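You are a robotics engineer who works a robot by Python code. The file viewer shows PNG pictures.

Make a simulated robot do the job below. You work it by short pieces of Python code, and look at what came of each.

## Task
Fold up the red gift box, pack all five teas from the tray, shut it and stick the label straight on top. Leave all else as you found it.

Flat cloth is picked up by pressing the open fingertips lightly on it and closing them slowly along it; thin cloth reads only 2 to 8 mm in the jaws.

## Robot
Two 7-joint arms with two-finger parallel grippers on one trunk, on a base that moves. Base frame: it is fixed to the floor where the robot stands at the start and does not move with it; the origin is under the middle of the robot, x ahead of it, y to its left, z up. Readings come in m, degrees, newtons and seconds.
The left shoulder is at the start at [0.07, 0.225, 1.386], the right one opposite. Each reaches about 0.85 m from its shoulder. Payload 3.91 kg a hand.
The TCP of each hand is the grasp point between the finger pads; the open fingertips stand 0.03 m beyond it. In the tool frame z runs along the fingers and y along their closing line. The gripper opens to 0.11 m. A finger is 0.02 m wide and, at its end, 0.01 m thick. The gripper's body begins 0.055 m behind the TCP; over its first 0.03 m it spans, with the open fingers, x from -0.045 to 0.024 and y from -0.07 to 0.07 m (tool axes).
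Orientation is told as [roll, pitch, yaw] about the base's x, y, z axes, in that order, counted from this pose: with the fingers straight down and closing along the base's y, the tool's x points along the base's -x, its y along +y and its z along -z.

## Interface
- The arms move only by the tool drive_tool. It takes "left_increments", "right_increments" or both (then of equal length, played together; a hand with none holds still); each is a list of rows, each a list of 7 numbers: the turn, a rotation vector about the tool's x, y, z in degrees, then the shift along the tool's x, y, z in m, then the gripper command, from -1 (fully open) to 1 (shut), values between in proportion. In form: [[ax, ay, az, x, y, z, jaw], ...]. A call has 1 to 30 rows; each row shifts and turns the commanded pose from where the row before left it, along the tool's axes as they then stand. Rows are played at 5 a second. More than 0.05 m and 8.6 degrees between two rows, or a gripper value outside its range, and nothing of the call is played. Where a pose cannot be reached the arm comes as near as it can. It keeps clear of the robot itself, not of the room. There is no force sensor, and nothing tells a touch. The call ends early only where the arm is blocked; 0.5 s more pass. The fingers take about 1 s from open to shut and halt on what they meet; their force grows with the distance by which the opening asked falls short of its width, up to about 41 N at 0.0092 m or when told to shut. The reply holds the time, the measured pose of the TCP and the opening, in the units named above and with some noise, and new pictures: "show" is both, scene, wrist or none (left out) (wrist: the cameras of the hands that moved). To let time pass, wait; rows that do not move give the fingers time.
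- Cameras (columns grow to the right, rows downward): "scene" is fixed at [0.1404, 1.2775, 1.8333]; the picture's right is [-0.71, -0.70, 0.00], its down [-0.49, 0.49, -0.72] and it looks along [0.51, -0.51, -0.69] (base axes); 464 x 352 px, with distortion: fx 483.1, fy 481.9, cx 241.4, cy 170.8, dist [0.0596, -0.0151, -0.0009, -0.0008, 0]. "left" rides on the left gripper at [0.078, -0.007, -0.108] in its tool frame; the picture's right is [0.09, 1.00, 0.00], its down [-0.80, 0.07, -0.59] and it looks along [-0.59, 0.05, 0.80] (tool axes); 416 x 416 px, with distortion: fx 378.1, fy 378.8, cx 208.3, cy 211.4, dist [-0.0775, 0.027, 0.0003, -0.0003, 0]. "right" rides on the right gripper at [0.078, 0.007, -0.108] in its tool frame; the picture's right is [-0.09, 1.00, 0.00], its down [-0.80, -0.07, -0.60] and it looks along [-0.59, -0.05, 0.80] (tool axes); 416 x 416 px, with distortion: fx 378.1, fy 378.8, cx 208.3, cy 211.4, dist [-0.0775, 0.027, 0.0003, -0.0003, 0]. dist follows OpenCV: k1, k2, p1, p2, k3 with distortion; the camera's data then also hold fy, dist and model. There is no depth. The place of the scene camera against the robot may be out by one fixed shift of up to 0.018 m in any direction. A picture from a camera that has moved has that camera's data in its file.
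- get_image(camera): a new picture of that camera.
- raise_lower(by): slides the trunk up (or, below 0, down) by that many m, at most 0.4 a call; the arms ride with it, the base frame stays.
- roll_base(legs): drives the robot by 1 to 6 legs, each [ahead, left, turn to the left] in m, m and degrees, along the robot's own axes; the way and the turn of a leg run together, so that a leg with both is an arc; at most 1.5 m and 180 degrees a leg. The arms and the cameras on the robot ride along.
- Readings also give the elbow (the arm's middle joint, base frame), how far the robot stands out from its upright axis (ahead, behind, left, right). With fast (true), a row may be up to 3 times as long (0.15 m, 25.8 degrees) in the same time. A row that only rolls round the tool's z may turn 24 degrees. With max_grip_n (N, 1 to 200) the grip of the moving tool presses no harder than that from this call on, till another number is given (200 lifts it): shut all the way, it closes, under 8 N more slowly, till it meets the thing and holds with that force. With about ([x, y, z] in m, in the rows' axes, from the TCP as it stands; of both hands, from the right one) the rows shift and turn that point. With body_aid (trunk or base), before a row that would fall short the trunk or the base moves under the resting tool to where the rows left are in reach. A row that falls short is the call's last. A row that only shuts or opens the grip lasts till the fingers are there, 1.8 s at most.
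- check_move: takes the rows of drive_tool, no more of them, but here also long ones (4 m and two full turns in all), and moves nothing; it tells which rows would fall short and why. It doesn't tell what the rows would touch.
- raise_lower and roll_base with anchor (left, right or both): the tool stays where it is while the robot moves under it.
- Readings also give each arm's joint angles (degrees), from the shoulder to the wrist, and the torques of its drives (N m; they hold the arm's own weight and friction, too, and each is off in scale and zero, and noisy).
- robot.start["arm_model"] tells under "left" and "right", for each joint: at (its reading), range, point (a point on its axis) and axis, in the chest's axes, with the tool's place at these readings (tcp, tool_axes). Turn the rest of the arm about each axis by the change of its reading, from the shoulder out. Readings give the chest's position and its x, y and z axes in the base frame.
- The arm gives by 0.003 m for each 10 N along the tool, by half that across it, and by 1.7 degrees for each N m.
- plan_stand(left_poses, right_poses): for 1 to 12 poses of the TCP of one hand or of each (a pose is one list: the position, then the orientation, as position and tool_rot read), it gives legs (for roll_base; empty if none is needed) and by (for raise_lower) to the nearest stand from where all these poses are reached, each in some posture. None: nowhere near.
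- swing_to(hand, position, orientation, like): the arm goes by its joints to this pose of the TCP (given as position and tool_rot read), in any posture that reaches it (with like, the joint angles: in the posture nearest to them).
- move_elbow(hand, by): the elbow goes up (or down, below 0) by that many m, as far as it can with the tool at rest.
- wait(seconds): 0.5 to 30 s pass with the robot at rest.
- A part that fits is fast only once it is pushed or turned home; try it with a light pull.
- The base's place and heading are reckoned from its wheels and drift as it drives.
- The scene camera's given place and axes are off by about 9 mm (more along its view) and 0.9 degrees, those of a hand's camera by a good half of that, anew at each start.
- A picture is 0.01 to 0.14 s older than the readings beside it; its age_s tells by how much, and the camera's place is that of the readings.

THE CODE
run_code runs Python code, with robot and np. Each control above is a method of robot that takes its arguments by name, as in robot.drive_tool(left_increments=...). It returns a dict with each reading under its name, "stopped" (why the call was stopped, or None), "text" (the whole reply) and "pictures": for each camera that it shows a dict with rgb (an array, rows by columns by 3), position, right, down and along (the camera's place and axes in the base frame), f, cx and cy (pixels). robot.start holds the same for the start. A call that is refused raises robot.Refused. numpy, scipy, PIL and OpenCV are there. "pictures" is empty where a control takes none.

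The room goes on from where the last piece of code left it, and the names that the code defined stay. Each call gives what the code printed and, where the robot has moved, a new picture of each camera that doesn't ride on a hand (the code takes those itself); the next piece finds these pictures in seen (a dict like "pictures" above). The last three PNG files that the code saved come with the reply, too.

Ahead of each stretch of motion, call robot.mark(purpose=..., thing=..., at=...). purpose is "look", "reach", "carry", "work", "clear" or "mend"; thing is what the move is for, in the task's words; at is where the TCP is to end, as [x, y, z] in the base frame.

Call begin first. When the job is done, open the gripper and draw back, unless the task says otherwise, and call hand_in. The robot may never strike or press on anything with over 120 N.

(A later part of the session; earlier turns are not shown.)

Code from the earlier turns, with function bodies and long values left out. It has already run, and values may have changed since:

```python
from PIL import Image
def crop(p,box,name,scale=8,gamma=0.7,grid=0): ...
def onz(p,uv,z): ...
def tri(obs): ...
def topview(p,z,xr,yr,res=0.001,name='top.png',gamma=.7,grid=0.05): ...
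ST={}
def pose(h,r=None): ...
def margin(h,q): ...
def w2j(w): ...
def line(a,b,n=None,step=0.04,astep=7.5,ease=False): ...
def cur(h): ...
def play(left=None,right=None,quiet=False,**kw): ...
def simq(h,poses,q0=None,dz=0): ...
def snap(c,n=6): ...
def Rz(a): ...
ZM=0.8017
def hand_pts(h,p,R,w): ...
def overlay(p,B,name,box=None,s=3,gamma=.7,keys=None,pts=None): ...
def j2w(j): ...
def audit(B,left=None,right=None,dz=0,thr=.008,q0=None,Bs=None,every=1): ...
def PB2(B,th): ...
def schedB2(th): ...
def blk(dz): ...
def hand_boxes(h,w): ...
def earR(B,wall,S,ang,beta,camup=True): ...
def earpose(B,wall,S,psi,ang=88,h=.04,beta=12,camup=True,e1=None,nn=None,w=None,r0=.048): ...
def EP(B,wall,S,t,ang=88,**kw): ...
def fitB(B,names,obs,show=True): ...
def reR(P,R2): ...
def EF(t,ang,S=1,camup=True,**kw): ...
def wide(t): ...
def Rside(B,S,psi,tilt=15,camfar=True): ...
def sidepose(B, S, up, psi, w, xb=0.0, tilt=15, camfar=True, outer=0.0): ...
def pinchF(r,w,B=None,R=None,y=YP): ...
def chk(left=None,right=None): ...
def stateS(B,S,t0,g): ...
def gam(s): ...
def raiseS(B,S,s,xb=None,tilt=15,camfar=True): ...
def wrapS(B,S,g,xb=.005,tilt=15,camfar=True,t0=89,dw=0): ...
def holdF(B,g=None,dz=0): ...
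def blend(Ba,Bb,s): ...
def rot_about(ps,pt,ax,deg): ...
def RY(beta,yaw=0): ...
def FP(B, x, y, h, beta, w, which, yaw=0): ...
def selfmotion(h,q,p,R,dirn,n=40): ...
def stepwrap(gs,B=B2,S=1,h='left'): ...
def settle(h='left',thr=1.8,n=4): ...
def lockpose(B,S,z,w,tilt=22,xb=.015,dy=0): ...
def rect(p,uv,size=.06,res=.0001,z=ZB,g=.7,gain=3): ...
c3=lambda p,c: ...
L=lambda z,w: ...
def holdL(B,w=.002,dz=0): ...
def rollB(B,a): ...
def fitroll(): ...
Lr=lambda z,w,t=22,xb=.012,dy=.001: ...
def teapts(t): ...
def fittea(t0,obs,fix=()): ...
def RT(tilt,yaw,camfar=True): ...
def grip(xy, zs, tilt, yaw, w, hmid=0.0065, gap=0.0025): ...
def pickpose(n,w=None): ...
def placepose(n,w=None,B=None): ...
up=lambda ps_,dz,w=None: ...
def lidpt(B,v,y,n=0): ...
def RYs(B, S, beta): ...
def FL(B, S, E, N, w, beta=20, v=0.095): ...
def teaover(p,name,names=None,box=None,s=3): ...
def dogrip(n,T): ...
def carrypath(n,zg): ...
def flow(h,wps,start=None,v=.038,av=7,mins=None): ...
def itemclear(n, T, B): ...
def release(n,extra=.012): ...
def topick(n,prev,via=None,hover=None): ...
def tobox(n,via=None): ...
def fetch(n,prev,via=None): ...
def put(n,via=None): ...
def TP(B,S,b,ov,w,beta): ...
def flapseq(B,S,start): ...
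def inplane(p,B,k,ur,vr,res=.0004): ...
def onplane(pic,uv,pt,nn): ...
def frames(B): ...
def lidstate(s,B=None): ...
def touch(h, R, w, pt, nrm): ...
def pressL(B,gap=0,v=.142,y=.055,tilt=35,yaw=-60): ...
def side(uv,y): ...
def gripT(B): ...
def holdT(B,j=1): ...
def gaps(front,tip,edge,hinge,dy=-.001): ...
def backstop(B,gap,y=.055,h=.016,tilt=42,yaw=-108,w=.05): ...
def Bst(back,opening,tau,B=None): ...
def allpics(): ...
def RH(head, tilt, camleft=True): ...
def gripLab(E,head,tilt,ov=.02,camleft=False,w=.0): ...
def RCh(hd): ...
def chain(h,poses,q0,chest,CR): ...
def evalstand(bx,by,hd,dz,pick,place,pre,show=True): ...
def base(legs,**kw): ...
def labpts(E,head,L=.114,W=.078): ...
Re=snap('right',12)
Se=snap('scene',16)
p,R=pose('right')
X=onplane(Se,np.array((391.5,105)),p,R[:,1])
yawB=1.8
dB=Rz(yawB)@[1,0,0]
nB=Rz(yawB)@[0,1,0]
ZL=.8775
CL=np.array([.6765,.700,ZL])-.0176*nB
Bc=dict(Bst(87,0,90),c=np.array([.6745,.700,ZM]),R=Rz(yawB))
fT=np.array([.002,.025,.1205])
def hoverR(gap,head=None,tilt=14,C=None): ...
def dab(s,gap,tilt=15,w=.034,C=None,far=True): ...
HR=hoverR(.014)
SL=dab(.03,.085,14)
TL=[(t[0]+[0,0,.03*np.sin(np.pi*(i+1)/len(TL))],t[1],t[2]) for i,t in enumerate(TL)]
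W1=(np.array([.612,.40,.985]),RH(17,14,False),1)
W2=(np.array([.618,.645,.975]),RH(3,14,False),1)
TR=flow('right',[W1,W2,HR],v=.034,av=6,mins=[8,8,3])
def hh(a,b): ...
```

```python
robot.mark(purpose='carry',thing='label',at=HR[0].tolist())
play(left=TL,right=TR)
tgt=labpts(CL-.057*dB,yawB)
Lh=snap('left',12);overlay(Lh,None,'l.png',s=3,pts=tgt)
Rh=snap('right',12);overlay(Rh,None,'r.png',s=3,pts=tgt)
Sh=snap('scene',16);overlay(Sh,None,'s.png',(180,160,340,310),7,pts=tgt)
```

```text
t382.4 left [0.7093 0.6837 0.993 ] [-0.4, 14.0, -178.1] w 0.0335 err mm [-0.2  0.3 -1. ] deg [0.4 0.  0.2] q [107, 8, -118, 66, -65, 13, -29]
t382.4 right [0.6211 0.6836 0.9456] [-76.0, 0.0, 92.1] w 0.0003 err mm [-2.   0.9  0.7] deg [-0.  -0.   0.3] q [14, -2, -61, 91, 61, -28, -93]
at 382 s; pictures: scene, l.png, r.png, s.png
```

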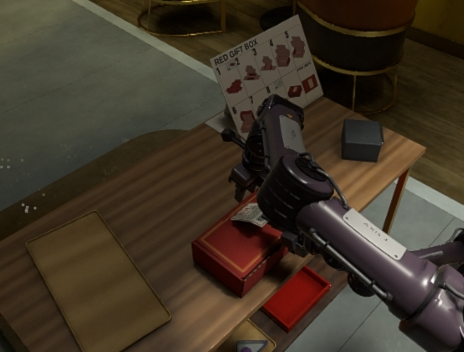

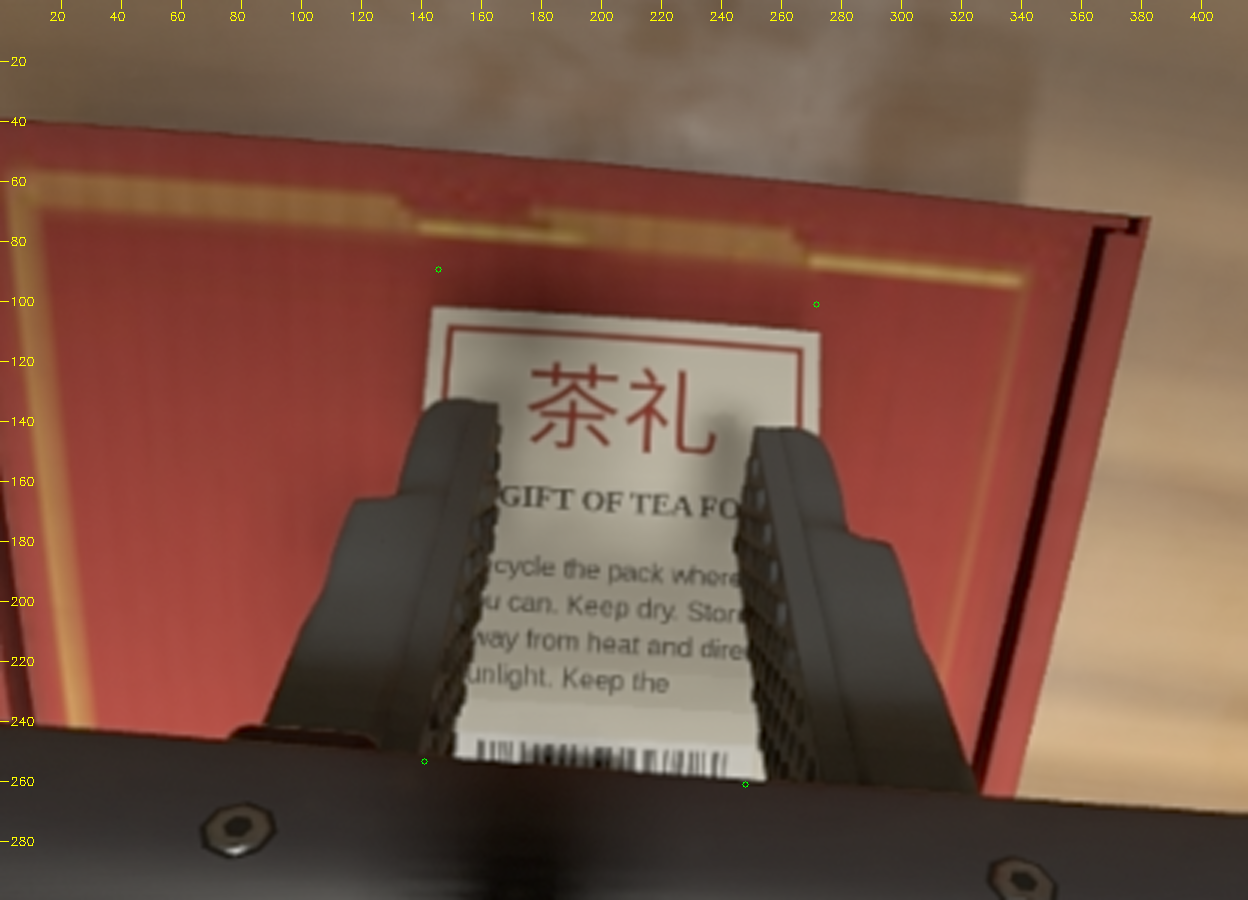

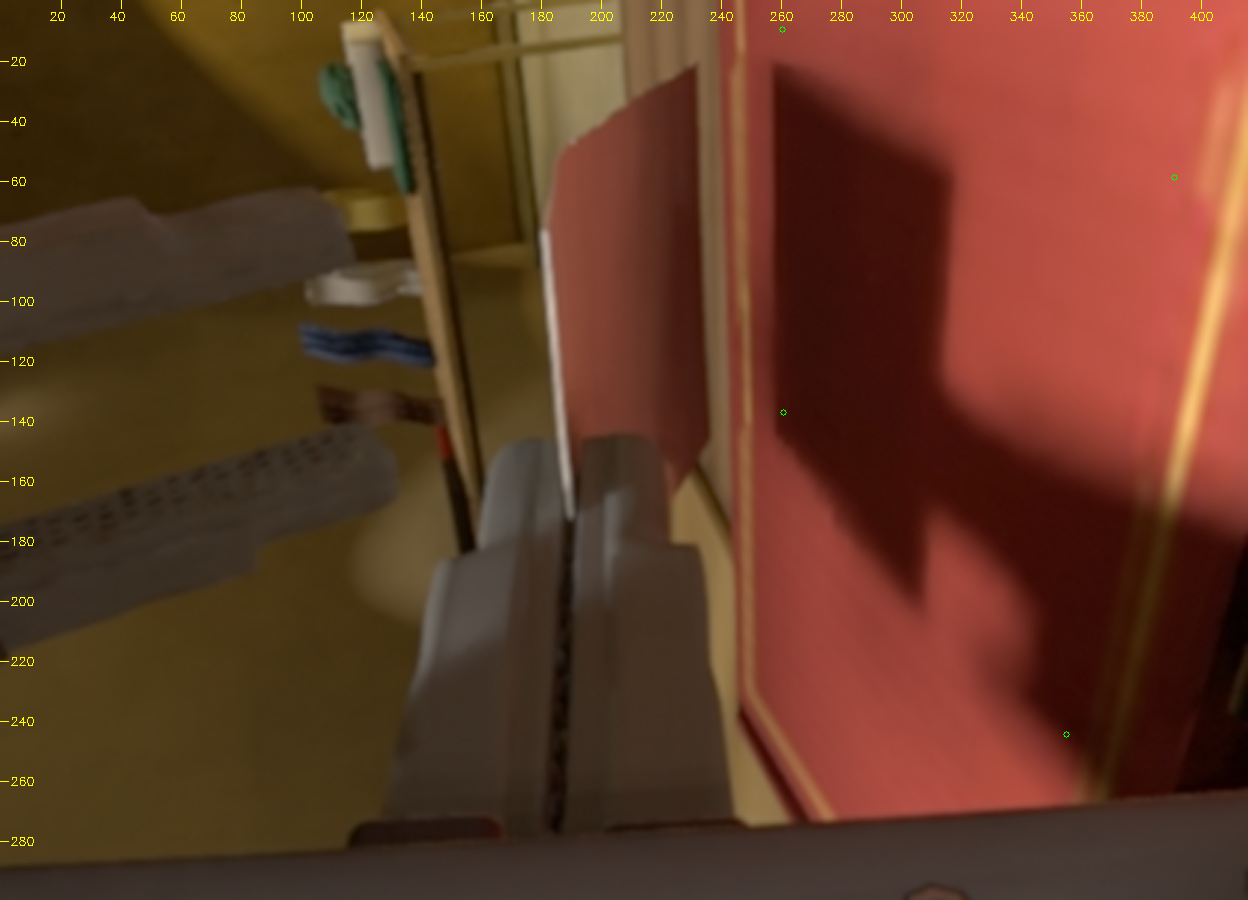

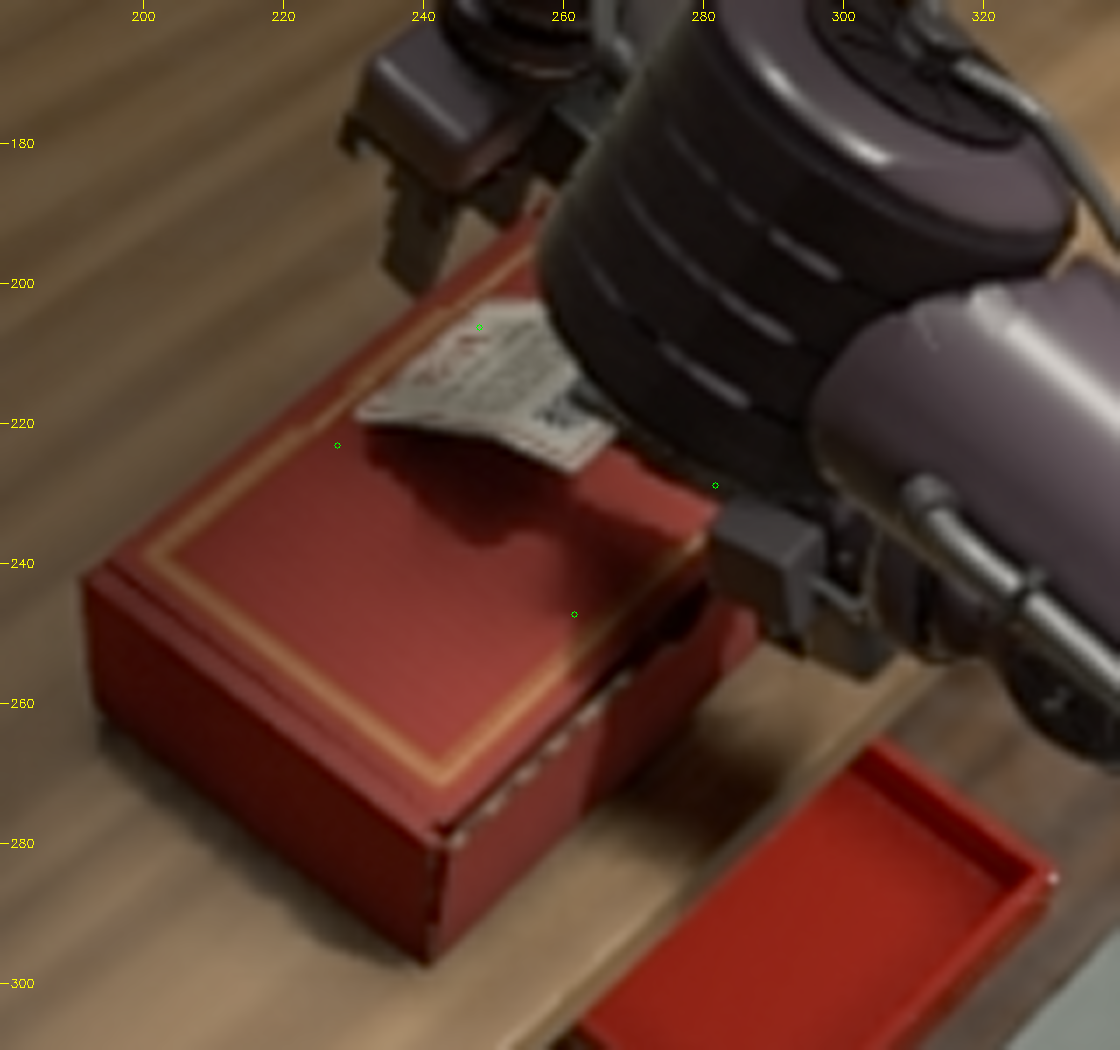

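```python
Lh=snap('left',30)
def sub_edge(p,a,b,n=20,half=4,ch=1,ridge=False):
    im=p.get('rgbf',p['rgb']).astype(np.float32)[...,ch];a=np.array(a,float);b=np.array(b,float);t=(b-a)/np.linalg.norm(b-a);nn=np.array([-t[1],t[0]]);out=[]
    from scipy.ndimage import map_coordinates
    s=np.linspace(-half,half,81)
    for u in np.linspace(0,1,n):
        c=a+(b-a)*u;v=np.mean([map_coordinates(im,((c+k*t)[None]+s[:,None]*nn).T[::-1],order=3) for k in(-1,0,1)],0)
        g=(v-v.min()) if ridge else np.abs(np.gradient(v));g=np.clip(g-g.max()*.5,0,None);out.append(c+nn*(g@s)/g.sum())
    return np.array(out)
def fitline(p,uv,z):
    P=onz(p,uv,z)[:,:2];c=P.mean(0);u=np.linalg.svd(P-c)[2][0];r=(P-c)@[-u[1],u[0]]
    return c,(np.degrees(np.arctan2(u[1],u[0]))+45)%90-45,r.std()
for nm,a,b,z,rd,ch in (('back edge',(20,40.5),(340,68.3),.8785,False,1),('gold back R',(275,87),(335,93),ZL,True,1),('gold right',(339.5,102),(316,215),ZL,True,1),('right gap',(364,85),(328,250),ZL,False,1),('wall outer',(380,82),(340,255),.881,False,1),('label far',(148,102),(269,110),.894,False,1)):
    uv=sub_edge(Lh,a,b,ridge=rd,ch=ch,half=3);c,an,sd=fitline(Lh,uv,z);print(nm,c.round(4),round(an,2),round(sd,5))
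FR,e1=tri([(Lh,np.array((273,110.3))),(Rh,np.array((232,21-3.5)))]);FLc,e2=tri([(Lh,np.array((143.7,101.8))),(Rh,np.array((236,146-3.5)))])
print(FR.round(4),FLc.round(4),e1,e2,np.linalg.norm(FR-FLc))
print('scene farL',tri([(Lh,np.array((143.7,101.8))),(Sh,np.array((230.3,218.6)))]))
topview(Lh,ZL,(.62,.78),(.56,.84),res=.00025,name='top.png',grid=.02);
```

```text
back edge [0.7565 0.7038] 2.19 7e-05
gold back R [0.7444 0.6255] 2.2 1e-05
gold right [0.7027 0.601 ] 1.72 2e-05
right gap [0.6973 0.5874] 3.56 0.00065
wall outer [0.6985 0.5784] 2.29 6e-05
label far [0.7293 0.6841] 3.18 9e-05
[0.7315 0.6468 0.8953] [0.7275 0.7212 0.8965] [0.00010073221600116799, 0.00010073221600102881] [0.00013448465070107398, 0.00013448465070120443] 0.07450060099277028
scene farL (array([0.72685391, 0.72042813, 0.89745767]), [0.0010517194206543497, 0.0010517194206541463])
at 382 s; pictures: top.png
```

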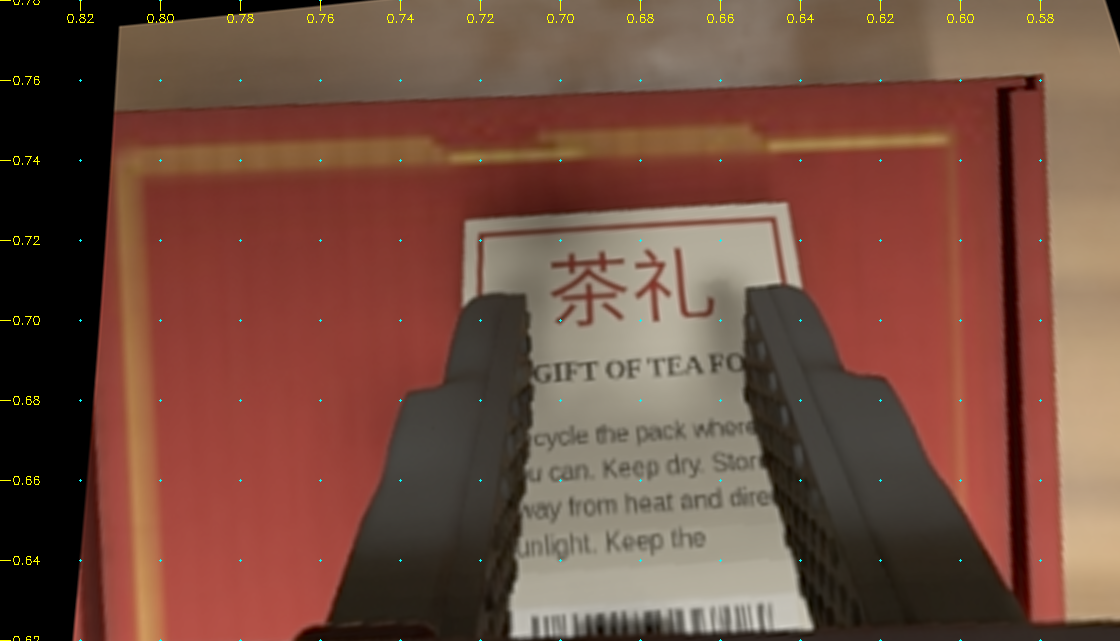

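```python
yawB=2.2;dB=Rz(yawB)@[1,0,0];nB=Rz(yawB)@[0,1,0]
Ft=np.array([.7305,.687,.8785]);CL=Ft-.056*dB;CL[2]=ZL
pm,Rm=pose('right');pc,Rcm,_=cur('right')
Fm=(FR+FLc)/2;Hm_=pm+Rm@np.array([.002,0,.043]);ch_=Fm-Hm_;Lc_=np.hypot(ch_@dB,ch_[2]);th0=np.degrees(np.arcsin(-ch_[2]/Lc_));print(Lc_,th0,ch_@nB)
Q=Rz(-1.0);Rn=Q@Rcm;err=pm-pc
def layR(F,th):
    lat=(Q@ch_)@nB
    H=F-dB*Lc_*np.cos(np.radians(th))-nB*lat+[0,0,Lc_*np.sin(np.radians(th))]
    return (H-Q@Rm@np.array([.002,0,.043])-err*np.array([1,1,.5]),Rn,1)
TR=[layR(Ft+[0,0,.011],th0),layR(Ft+[0,0,.005],th0),layR(Ft,th0)]+[layR(Ft,t) for t in (25,19.5,14.5,10.5,8.2)]
print([t[0].round(4) for t in TR])
TL=line(cur('left'),dab(.040,.018,14),n=len(TR))
Bc=dict(Bst(87,0,90),c=np.array([.672,.7025,ZM]),R=Rz(yawB))
print(audit(Bc,left=TL,right=TR,thr=.008),[round(hh(a,b),3) for a,b in zip(TL,TR)])
robot.mark(purpose='carry',thing='label',at=TR[-1][0].tolist())
play(left=TL,right=TR)
tgt=labpts(CL-.056*dB,yawB,L=.112,W=.0745)
Lh=snap('left',12);overlay(Lh,None,'l.png',s=3,pts=tgt)
Rh=snap('right',12);overlay(Rh,None,'r.png',s=3,pts=tgt)
Sh=snap('scene',16);overlay(Sh,None,'s.png',(180,160,340,310),7,pts=tgt)
```

```text
0.0773582057322998 30.54889741504791 -0.0016859451064705668
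[array([0.6241, 0.6876, 0.9389]), array([0.6241, 0.6876, 0.9329]), array([0.6241, 0.6876, 0.9279]), array([0.6206, 0.6875, 0.9213]), array([0.6178, 0.6874, 0.9144]), array([0.6158, 0.6873, 0.9079]), array([0.6147, 0.6872, 0.9027]), array([0.6142, 0.6872, 0.8996])]
6 right e0.000  [(7, 'f+', 'lid')]
7 right e0.000  [(4, 'f+', 'lid'), (6, 'f+2', 'lid')]
{'left': array([  93.42350164,    8.15187361, -109.21734043,   57.03584717,
        -67.07345058,    1.92693721,  -37.53506221]), 'right': array([ 13.18188618,  -3.31502645, -63.19675465,  82.21133433,
        61.66013082, -23.54470127, -86.1752692 ])} [np.float64(0.054), np.float64(0.054), np.float64(0.054), np.float64(0.058), np.float64(0.061), np.float64(0.064), np.float64(0.065), np.float64(0.064)]
t384.5 left [0.7184 0.6882 0.9273] [-0.3, 14.0, -177.7] w 0.0335 err mm [1.4 1.7 0.3] deg [0.3 0.  0.2] q [99, 6, -121, 60, -60, 10, -30]
t384.5 right [0.6114 0.6884 0.9006] [-75.9, -0.2, 91.1] w 0.0003 err mm [-2.8  1.2  1. ] deg [0.2 0.1 0.3] q [11, -3, -62, 84, 61, -22, -88]
at 384 s; pictures: scene, l.png, r.png, s.png
```

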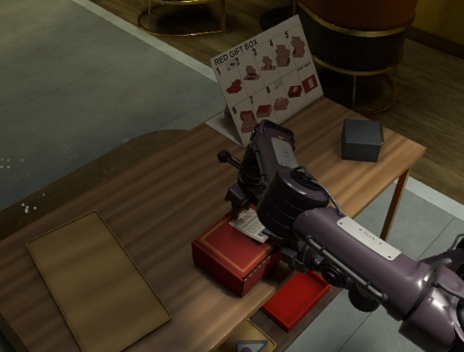

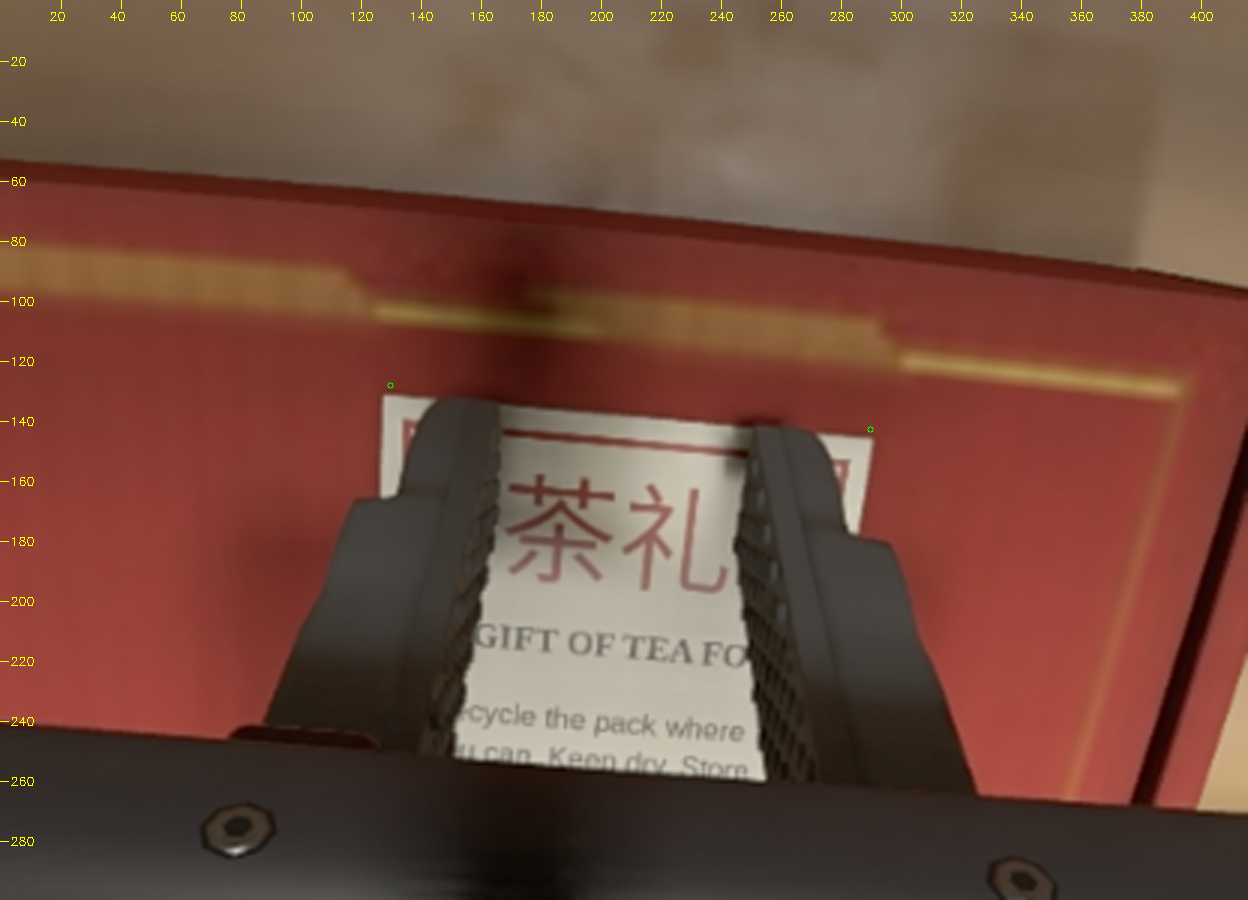

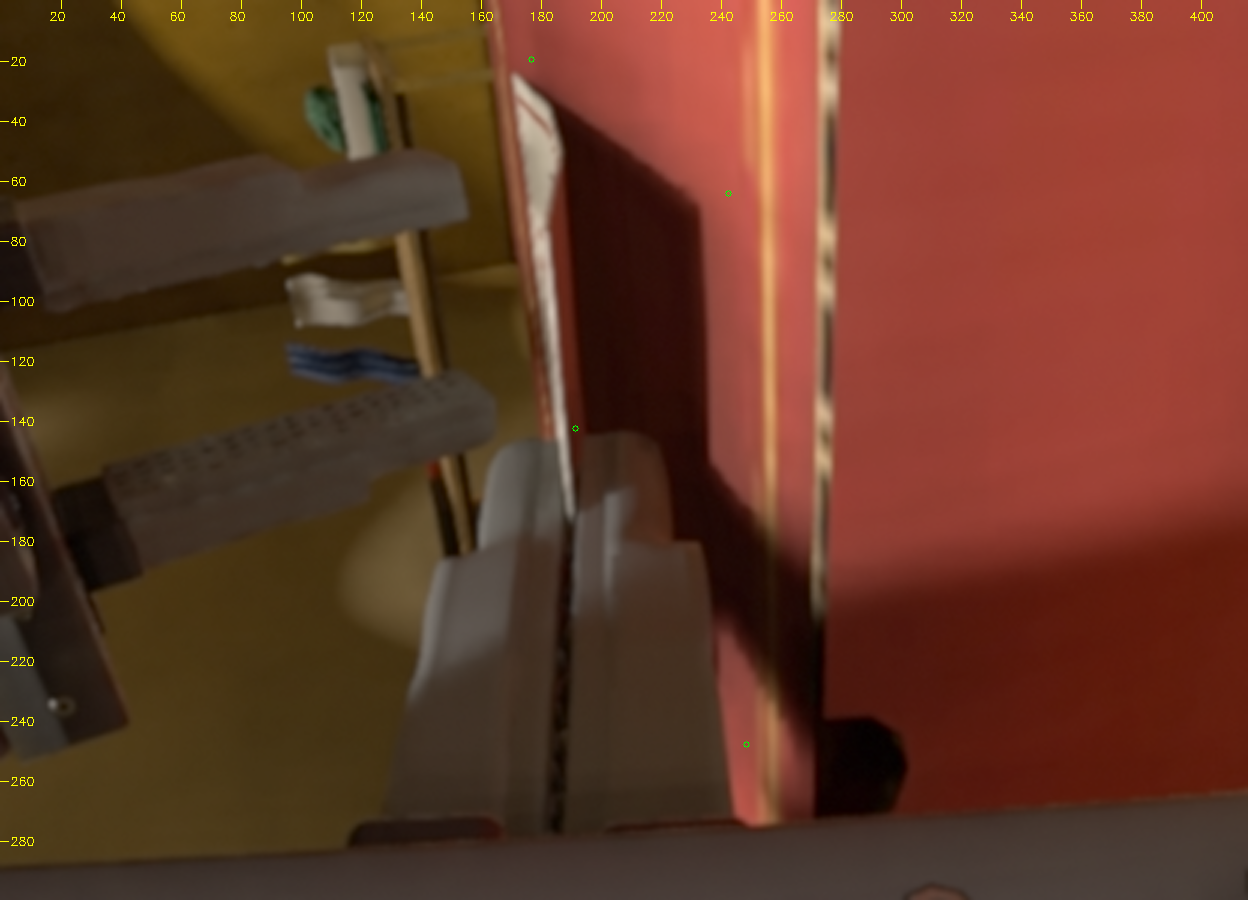

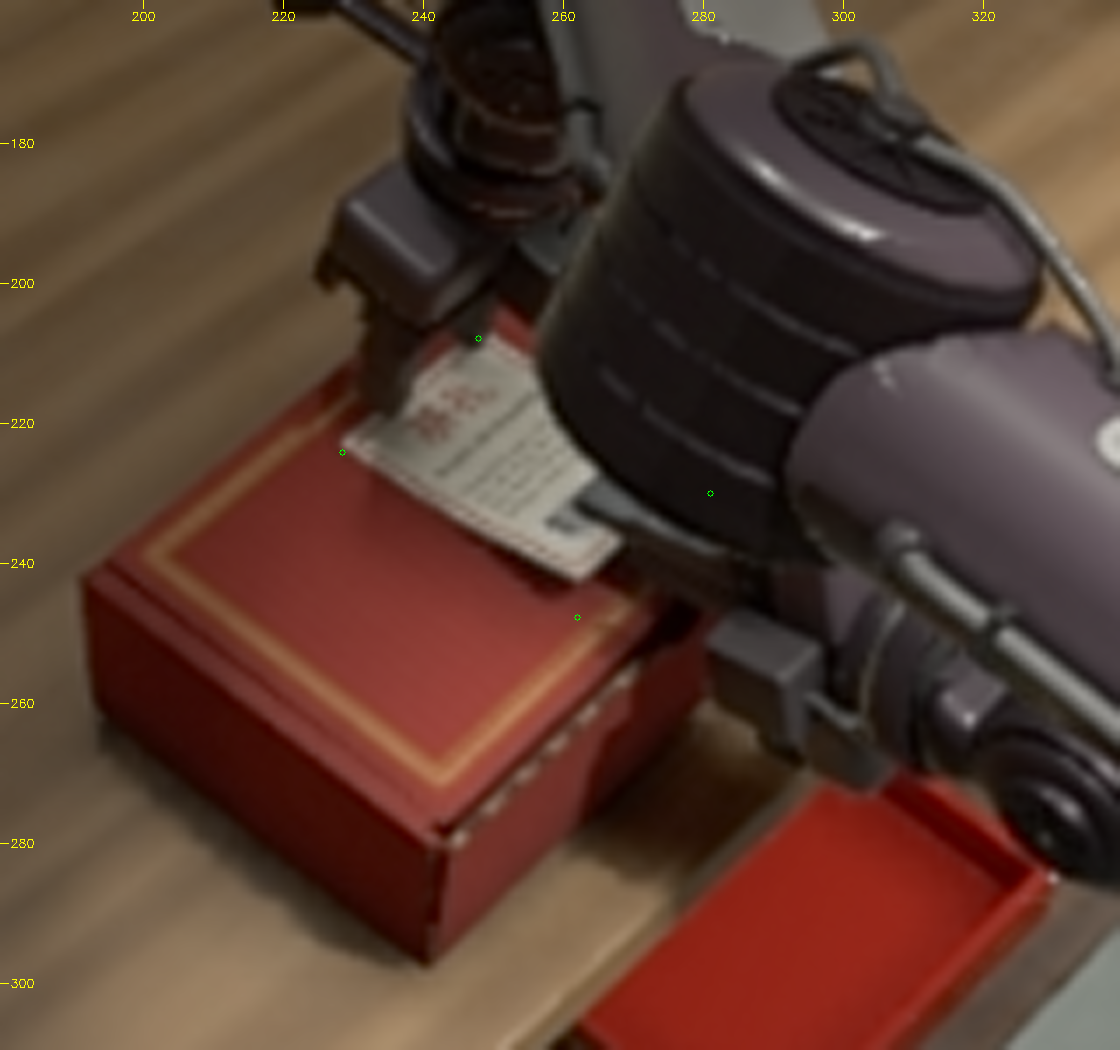

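```python
for nm,a,b,z,rd,ch in (('gold back R',(308,121),(385,129.5),ZL,True,1),('gold back L',(130,104),(170,107.3),ZL,True,1),('label far',(170,134.5),(245,141.3),.879,False,1)):
    uv=sub_edge(Lh,a,b,ridge=rd,ch=ch,half=3);c,an,sd=fitline(Lh,uv,z);print(nm,c.round(4),round(an,2),round(sd,5))
P2=onz(Lh,np.array([(127.3,131),(290.3,145.5)]),.879);print(P2.round(4),np.degrees(np.arctan2(*(P2[0]-P2[1])[[1,0]]))-90)
off=np.array([-.001,-.0012,0])
def dabs(s,gap,w=.034): 
    p,R,j=dab(s,gap,14,w);return (p+off,R,j)
T=[dabs(.040,g) for g in (.009,.003,0,-.002)]
robot.mark(purpose='work',thing='label',at=T[-1][0].tolist())
tq0=ST['left_joint torques']
play(left=T)
print(tq0,ST['left_joint torques'])
Lh=snap('left',8);overlay(Lh,None,'l.png',s=3,pts=tgt)
Rh=snap('right',8);overlay(Rh,None,'r.png',s=3,pts=tgt)
```

```text
gold back R [0.7438 0.6249] 2.21 1e-05
gold back L [0.7403 0.7157] 2.25 1e-05
label far [0.7291 0.6882] 2.21 5e-05
[[0.7278 0.725  0.879 ]
 [0.7308 0.6496 0.879 ]] 2.3198165066148277
t385.4 left [0.7176 0.6872 0.9113] [-0.3, 14.2, -177.6] w 0.0335 err mm [1.6 1.9 4.3] deg [ 0.3 -0.2  0.3] q [97, 5, -122, 59, -59, 9, -30]
[21.92, 0.26, 7.29, -2.85, 0.34, -0.23, 0.0] [15.91, -1.57, 4.12, -2.18, 0.4, -0.02, -0.06]
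at 385 s; pictures: scene, l.png, r.png
```

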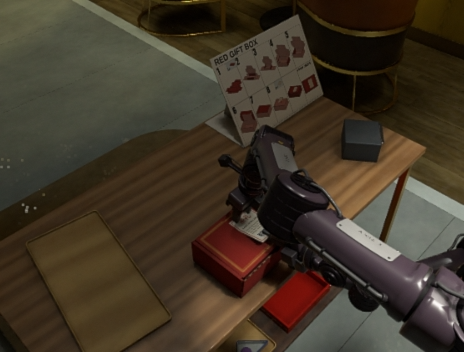

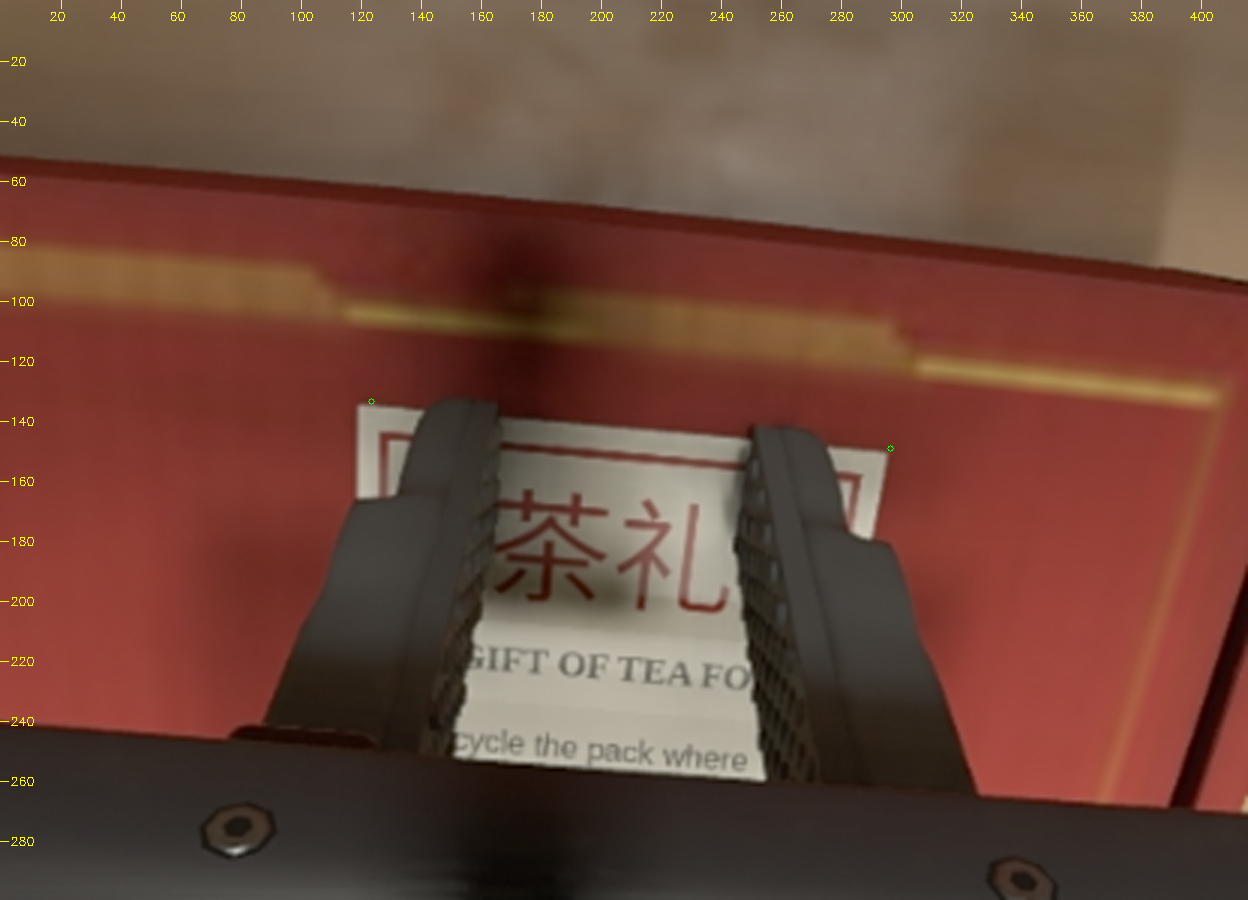

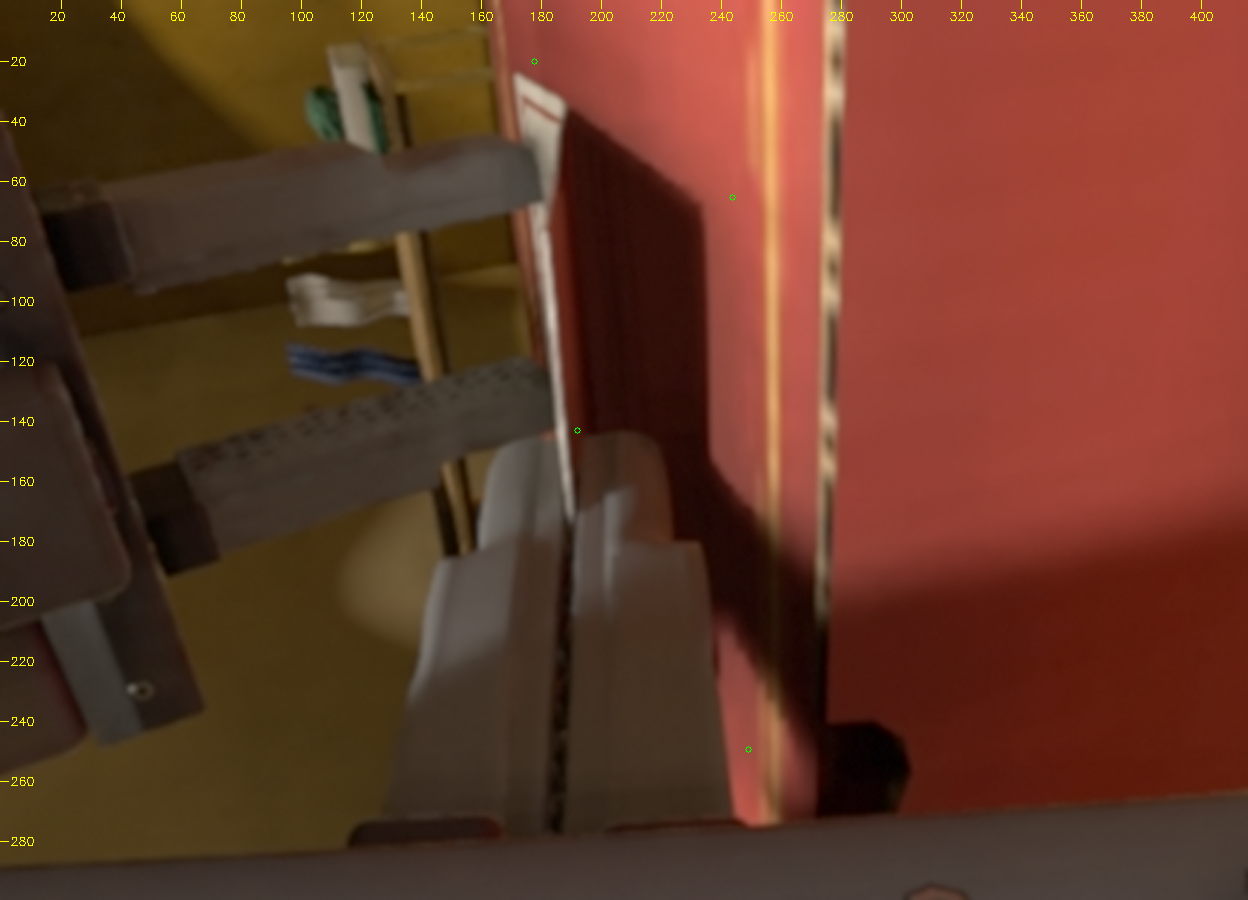

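```python
p,R,j=cur('right');z=R[:,2]
o1=[(p-z*s+[0,0,dz],R,w2j(w)) for s,dz,w in ((.008,0,.006),(.020,0,.007),(.034,0,.009))]
endR=(np.array([.515,.56,.94]),RH(2,14,False),-1)
o2=flow('right',[(p-z*.07+[0,-.02,.003],R,w2j(.03)),endR],start=o1[-1],v=.034)
TR=o1+o2
print(audit(Bc,right=TR,thr=.008))
robot.mark(purpose='clear',thing='label',at=endR[0].tolist())
play(right=[(p,R,w2j(.006))])
play(right=o1)
Lh=snap('left',8);overlay(Lh,None,'l.png',s=3,pts=tgt)
Rh=snap('right',8);overlay(Rh,None,'r.png',s=3,pts=tgt)
Sh=snap('scene',16);overlay(Sh,None,'s.png',(180,160,340,310),7,pts=tgt)
```

```text
0 right e0.000  [(3, 'f+', 'lid'), (5, 'f+2', 'lid'), (7, 'f+2', 'tuck')]
1 right e0.000  [(6, 'f+', 'lid'), (7, 'f+2', 'tuck')]
2 right e0.000  [(8, 'f+', 'lid')]
{'right': array([-10.64873876,  18.42517946, -55.50703571, 120.63547436,
        58.71259842, -20.21823553, -97.74627048])}
t386.2 right [0.6115 0.6879 0.901 ] [-75.9, 0.1, 91.1] w 0.0063 err mm [-2.7  0.7  1.4] deg [-0.1  0.1  0.3] q [12, -3, -62, 84, 61, -22, -87]
t387.9 right [0.5765 0.6879 0.9089] [-75.8, 0.0, 91.1] w 0.0088 err mm [-4.7  1.1  1.1] deg [-0.   0.2  0.3] q [8, -2, -65, 90, 66, -22, -92]
at 388 s; pictures: scene, l.png, r.png, s.png
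```

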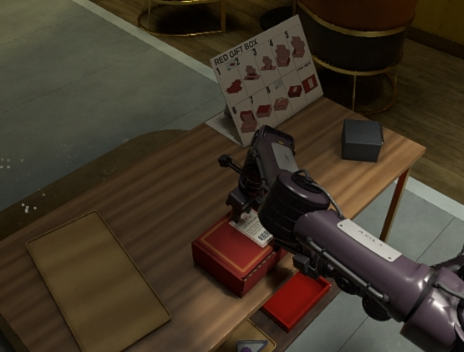

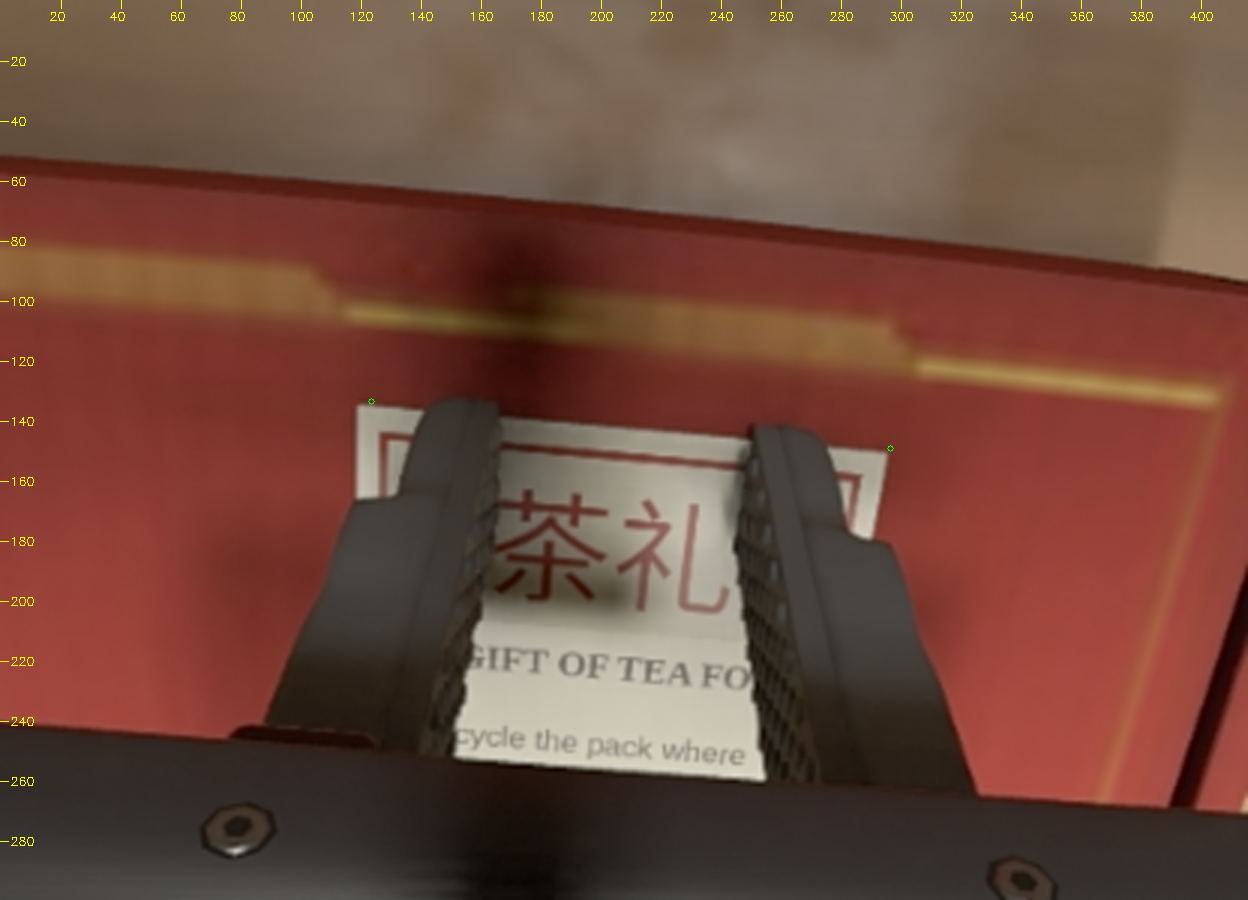

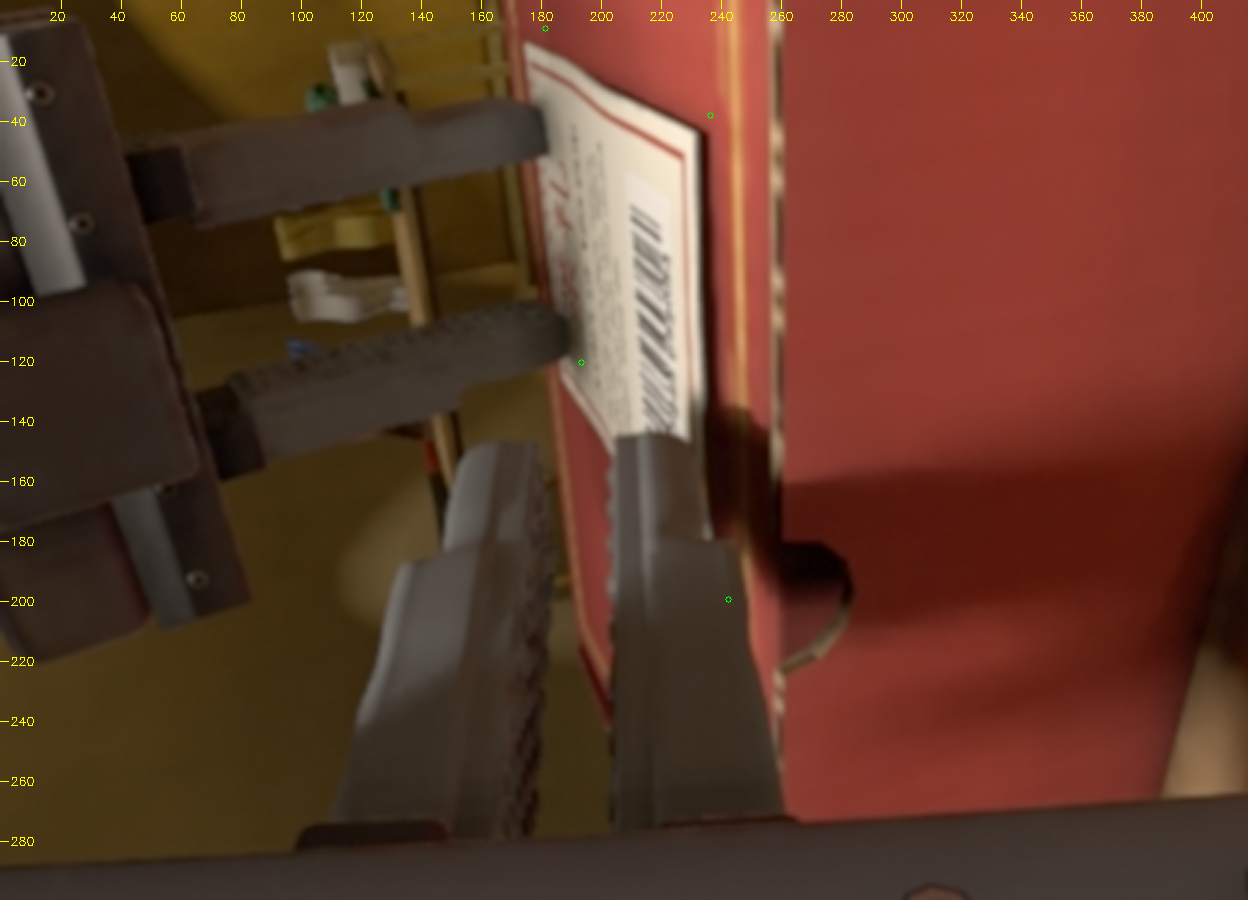

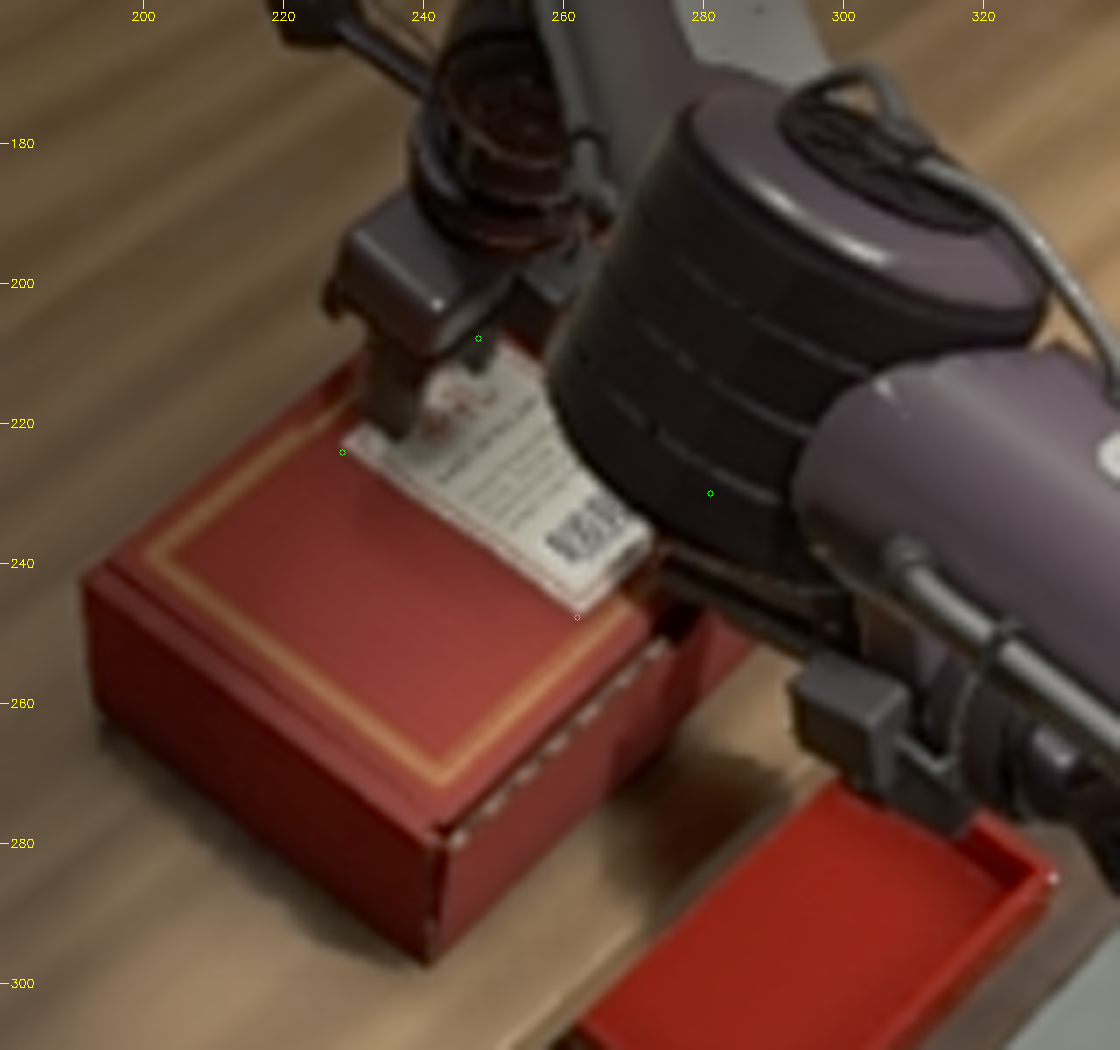

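```python
a=crop(Re,(170,10,250,150),'a.png',8,gamma=.8,grid=10)
im=Re.get('rgbf',Re['rgb']).astype(float)
from scipy.ndimage import map_coordinates
prof=np.mean([im[r,176+int((r-80)*.09):246+int((r-80)*.09),1] for r in range(80,120)],0);print(np.round(prof,0).astype(int).tolist())
Rq=snap('right',20);crop(Rq,(165,0,265,160),'b.png',7,gamma=1,grid=10)
Lq=snap('left',20);g=Lq.get('rgbf',Lq['rgb']).astype(float)[...,1]
t=topview(Lq,.8795,(.66,.74),(.64,.735),res=.0001,name=None,grid=0,gamma=1)[...,1].astype(float)
Image.fromarray(np.clip((t-140)*3.5,0,255).astype(np.uint8)).save('c.png')
```

```text
[22, 22, 22, 27, 51, 81, 91, 80, 71, 69, 69, 69, 68, 69, 69, 69, 69, 69, 68, 69, 69, 69, 69, 69, 69, 69, 69, 69, 69, 69, 69, 69, 68, 68, 67, 66, 65, 64, 62, 61, 61, 60, 60, 59, 59, 59, 58, 58, 57, 57, 56, 56, 56, 56, 56, 56, 55, 54, 53, 54, 57, 58, 58, 58, 57, 56, 56, 55, 55, 56]
at 388 s; pictures: a.png, b.png, c.png
```

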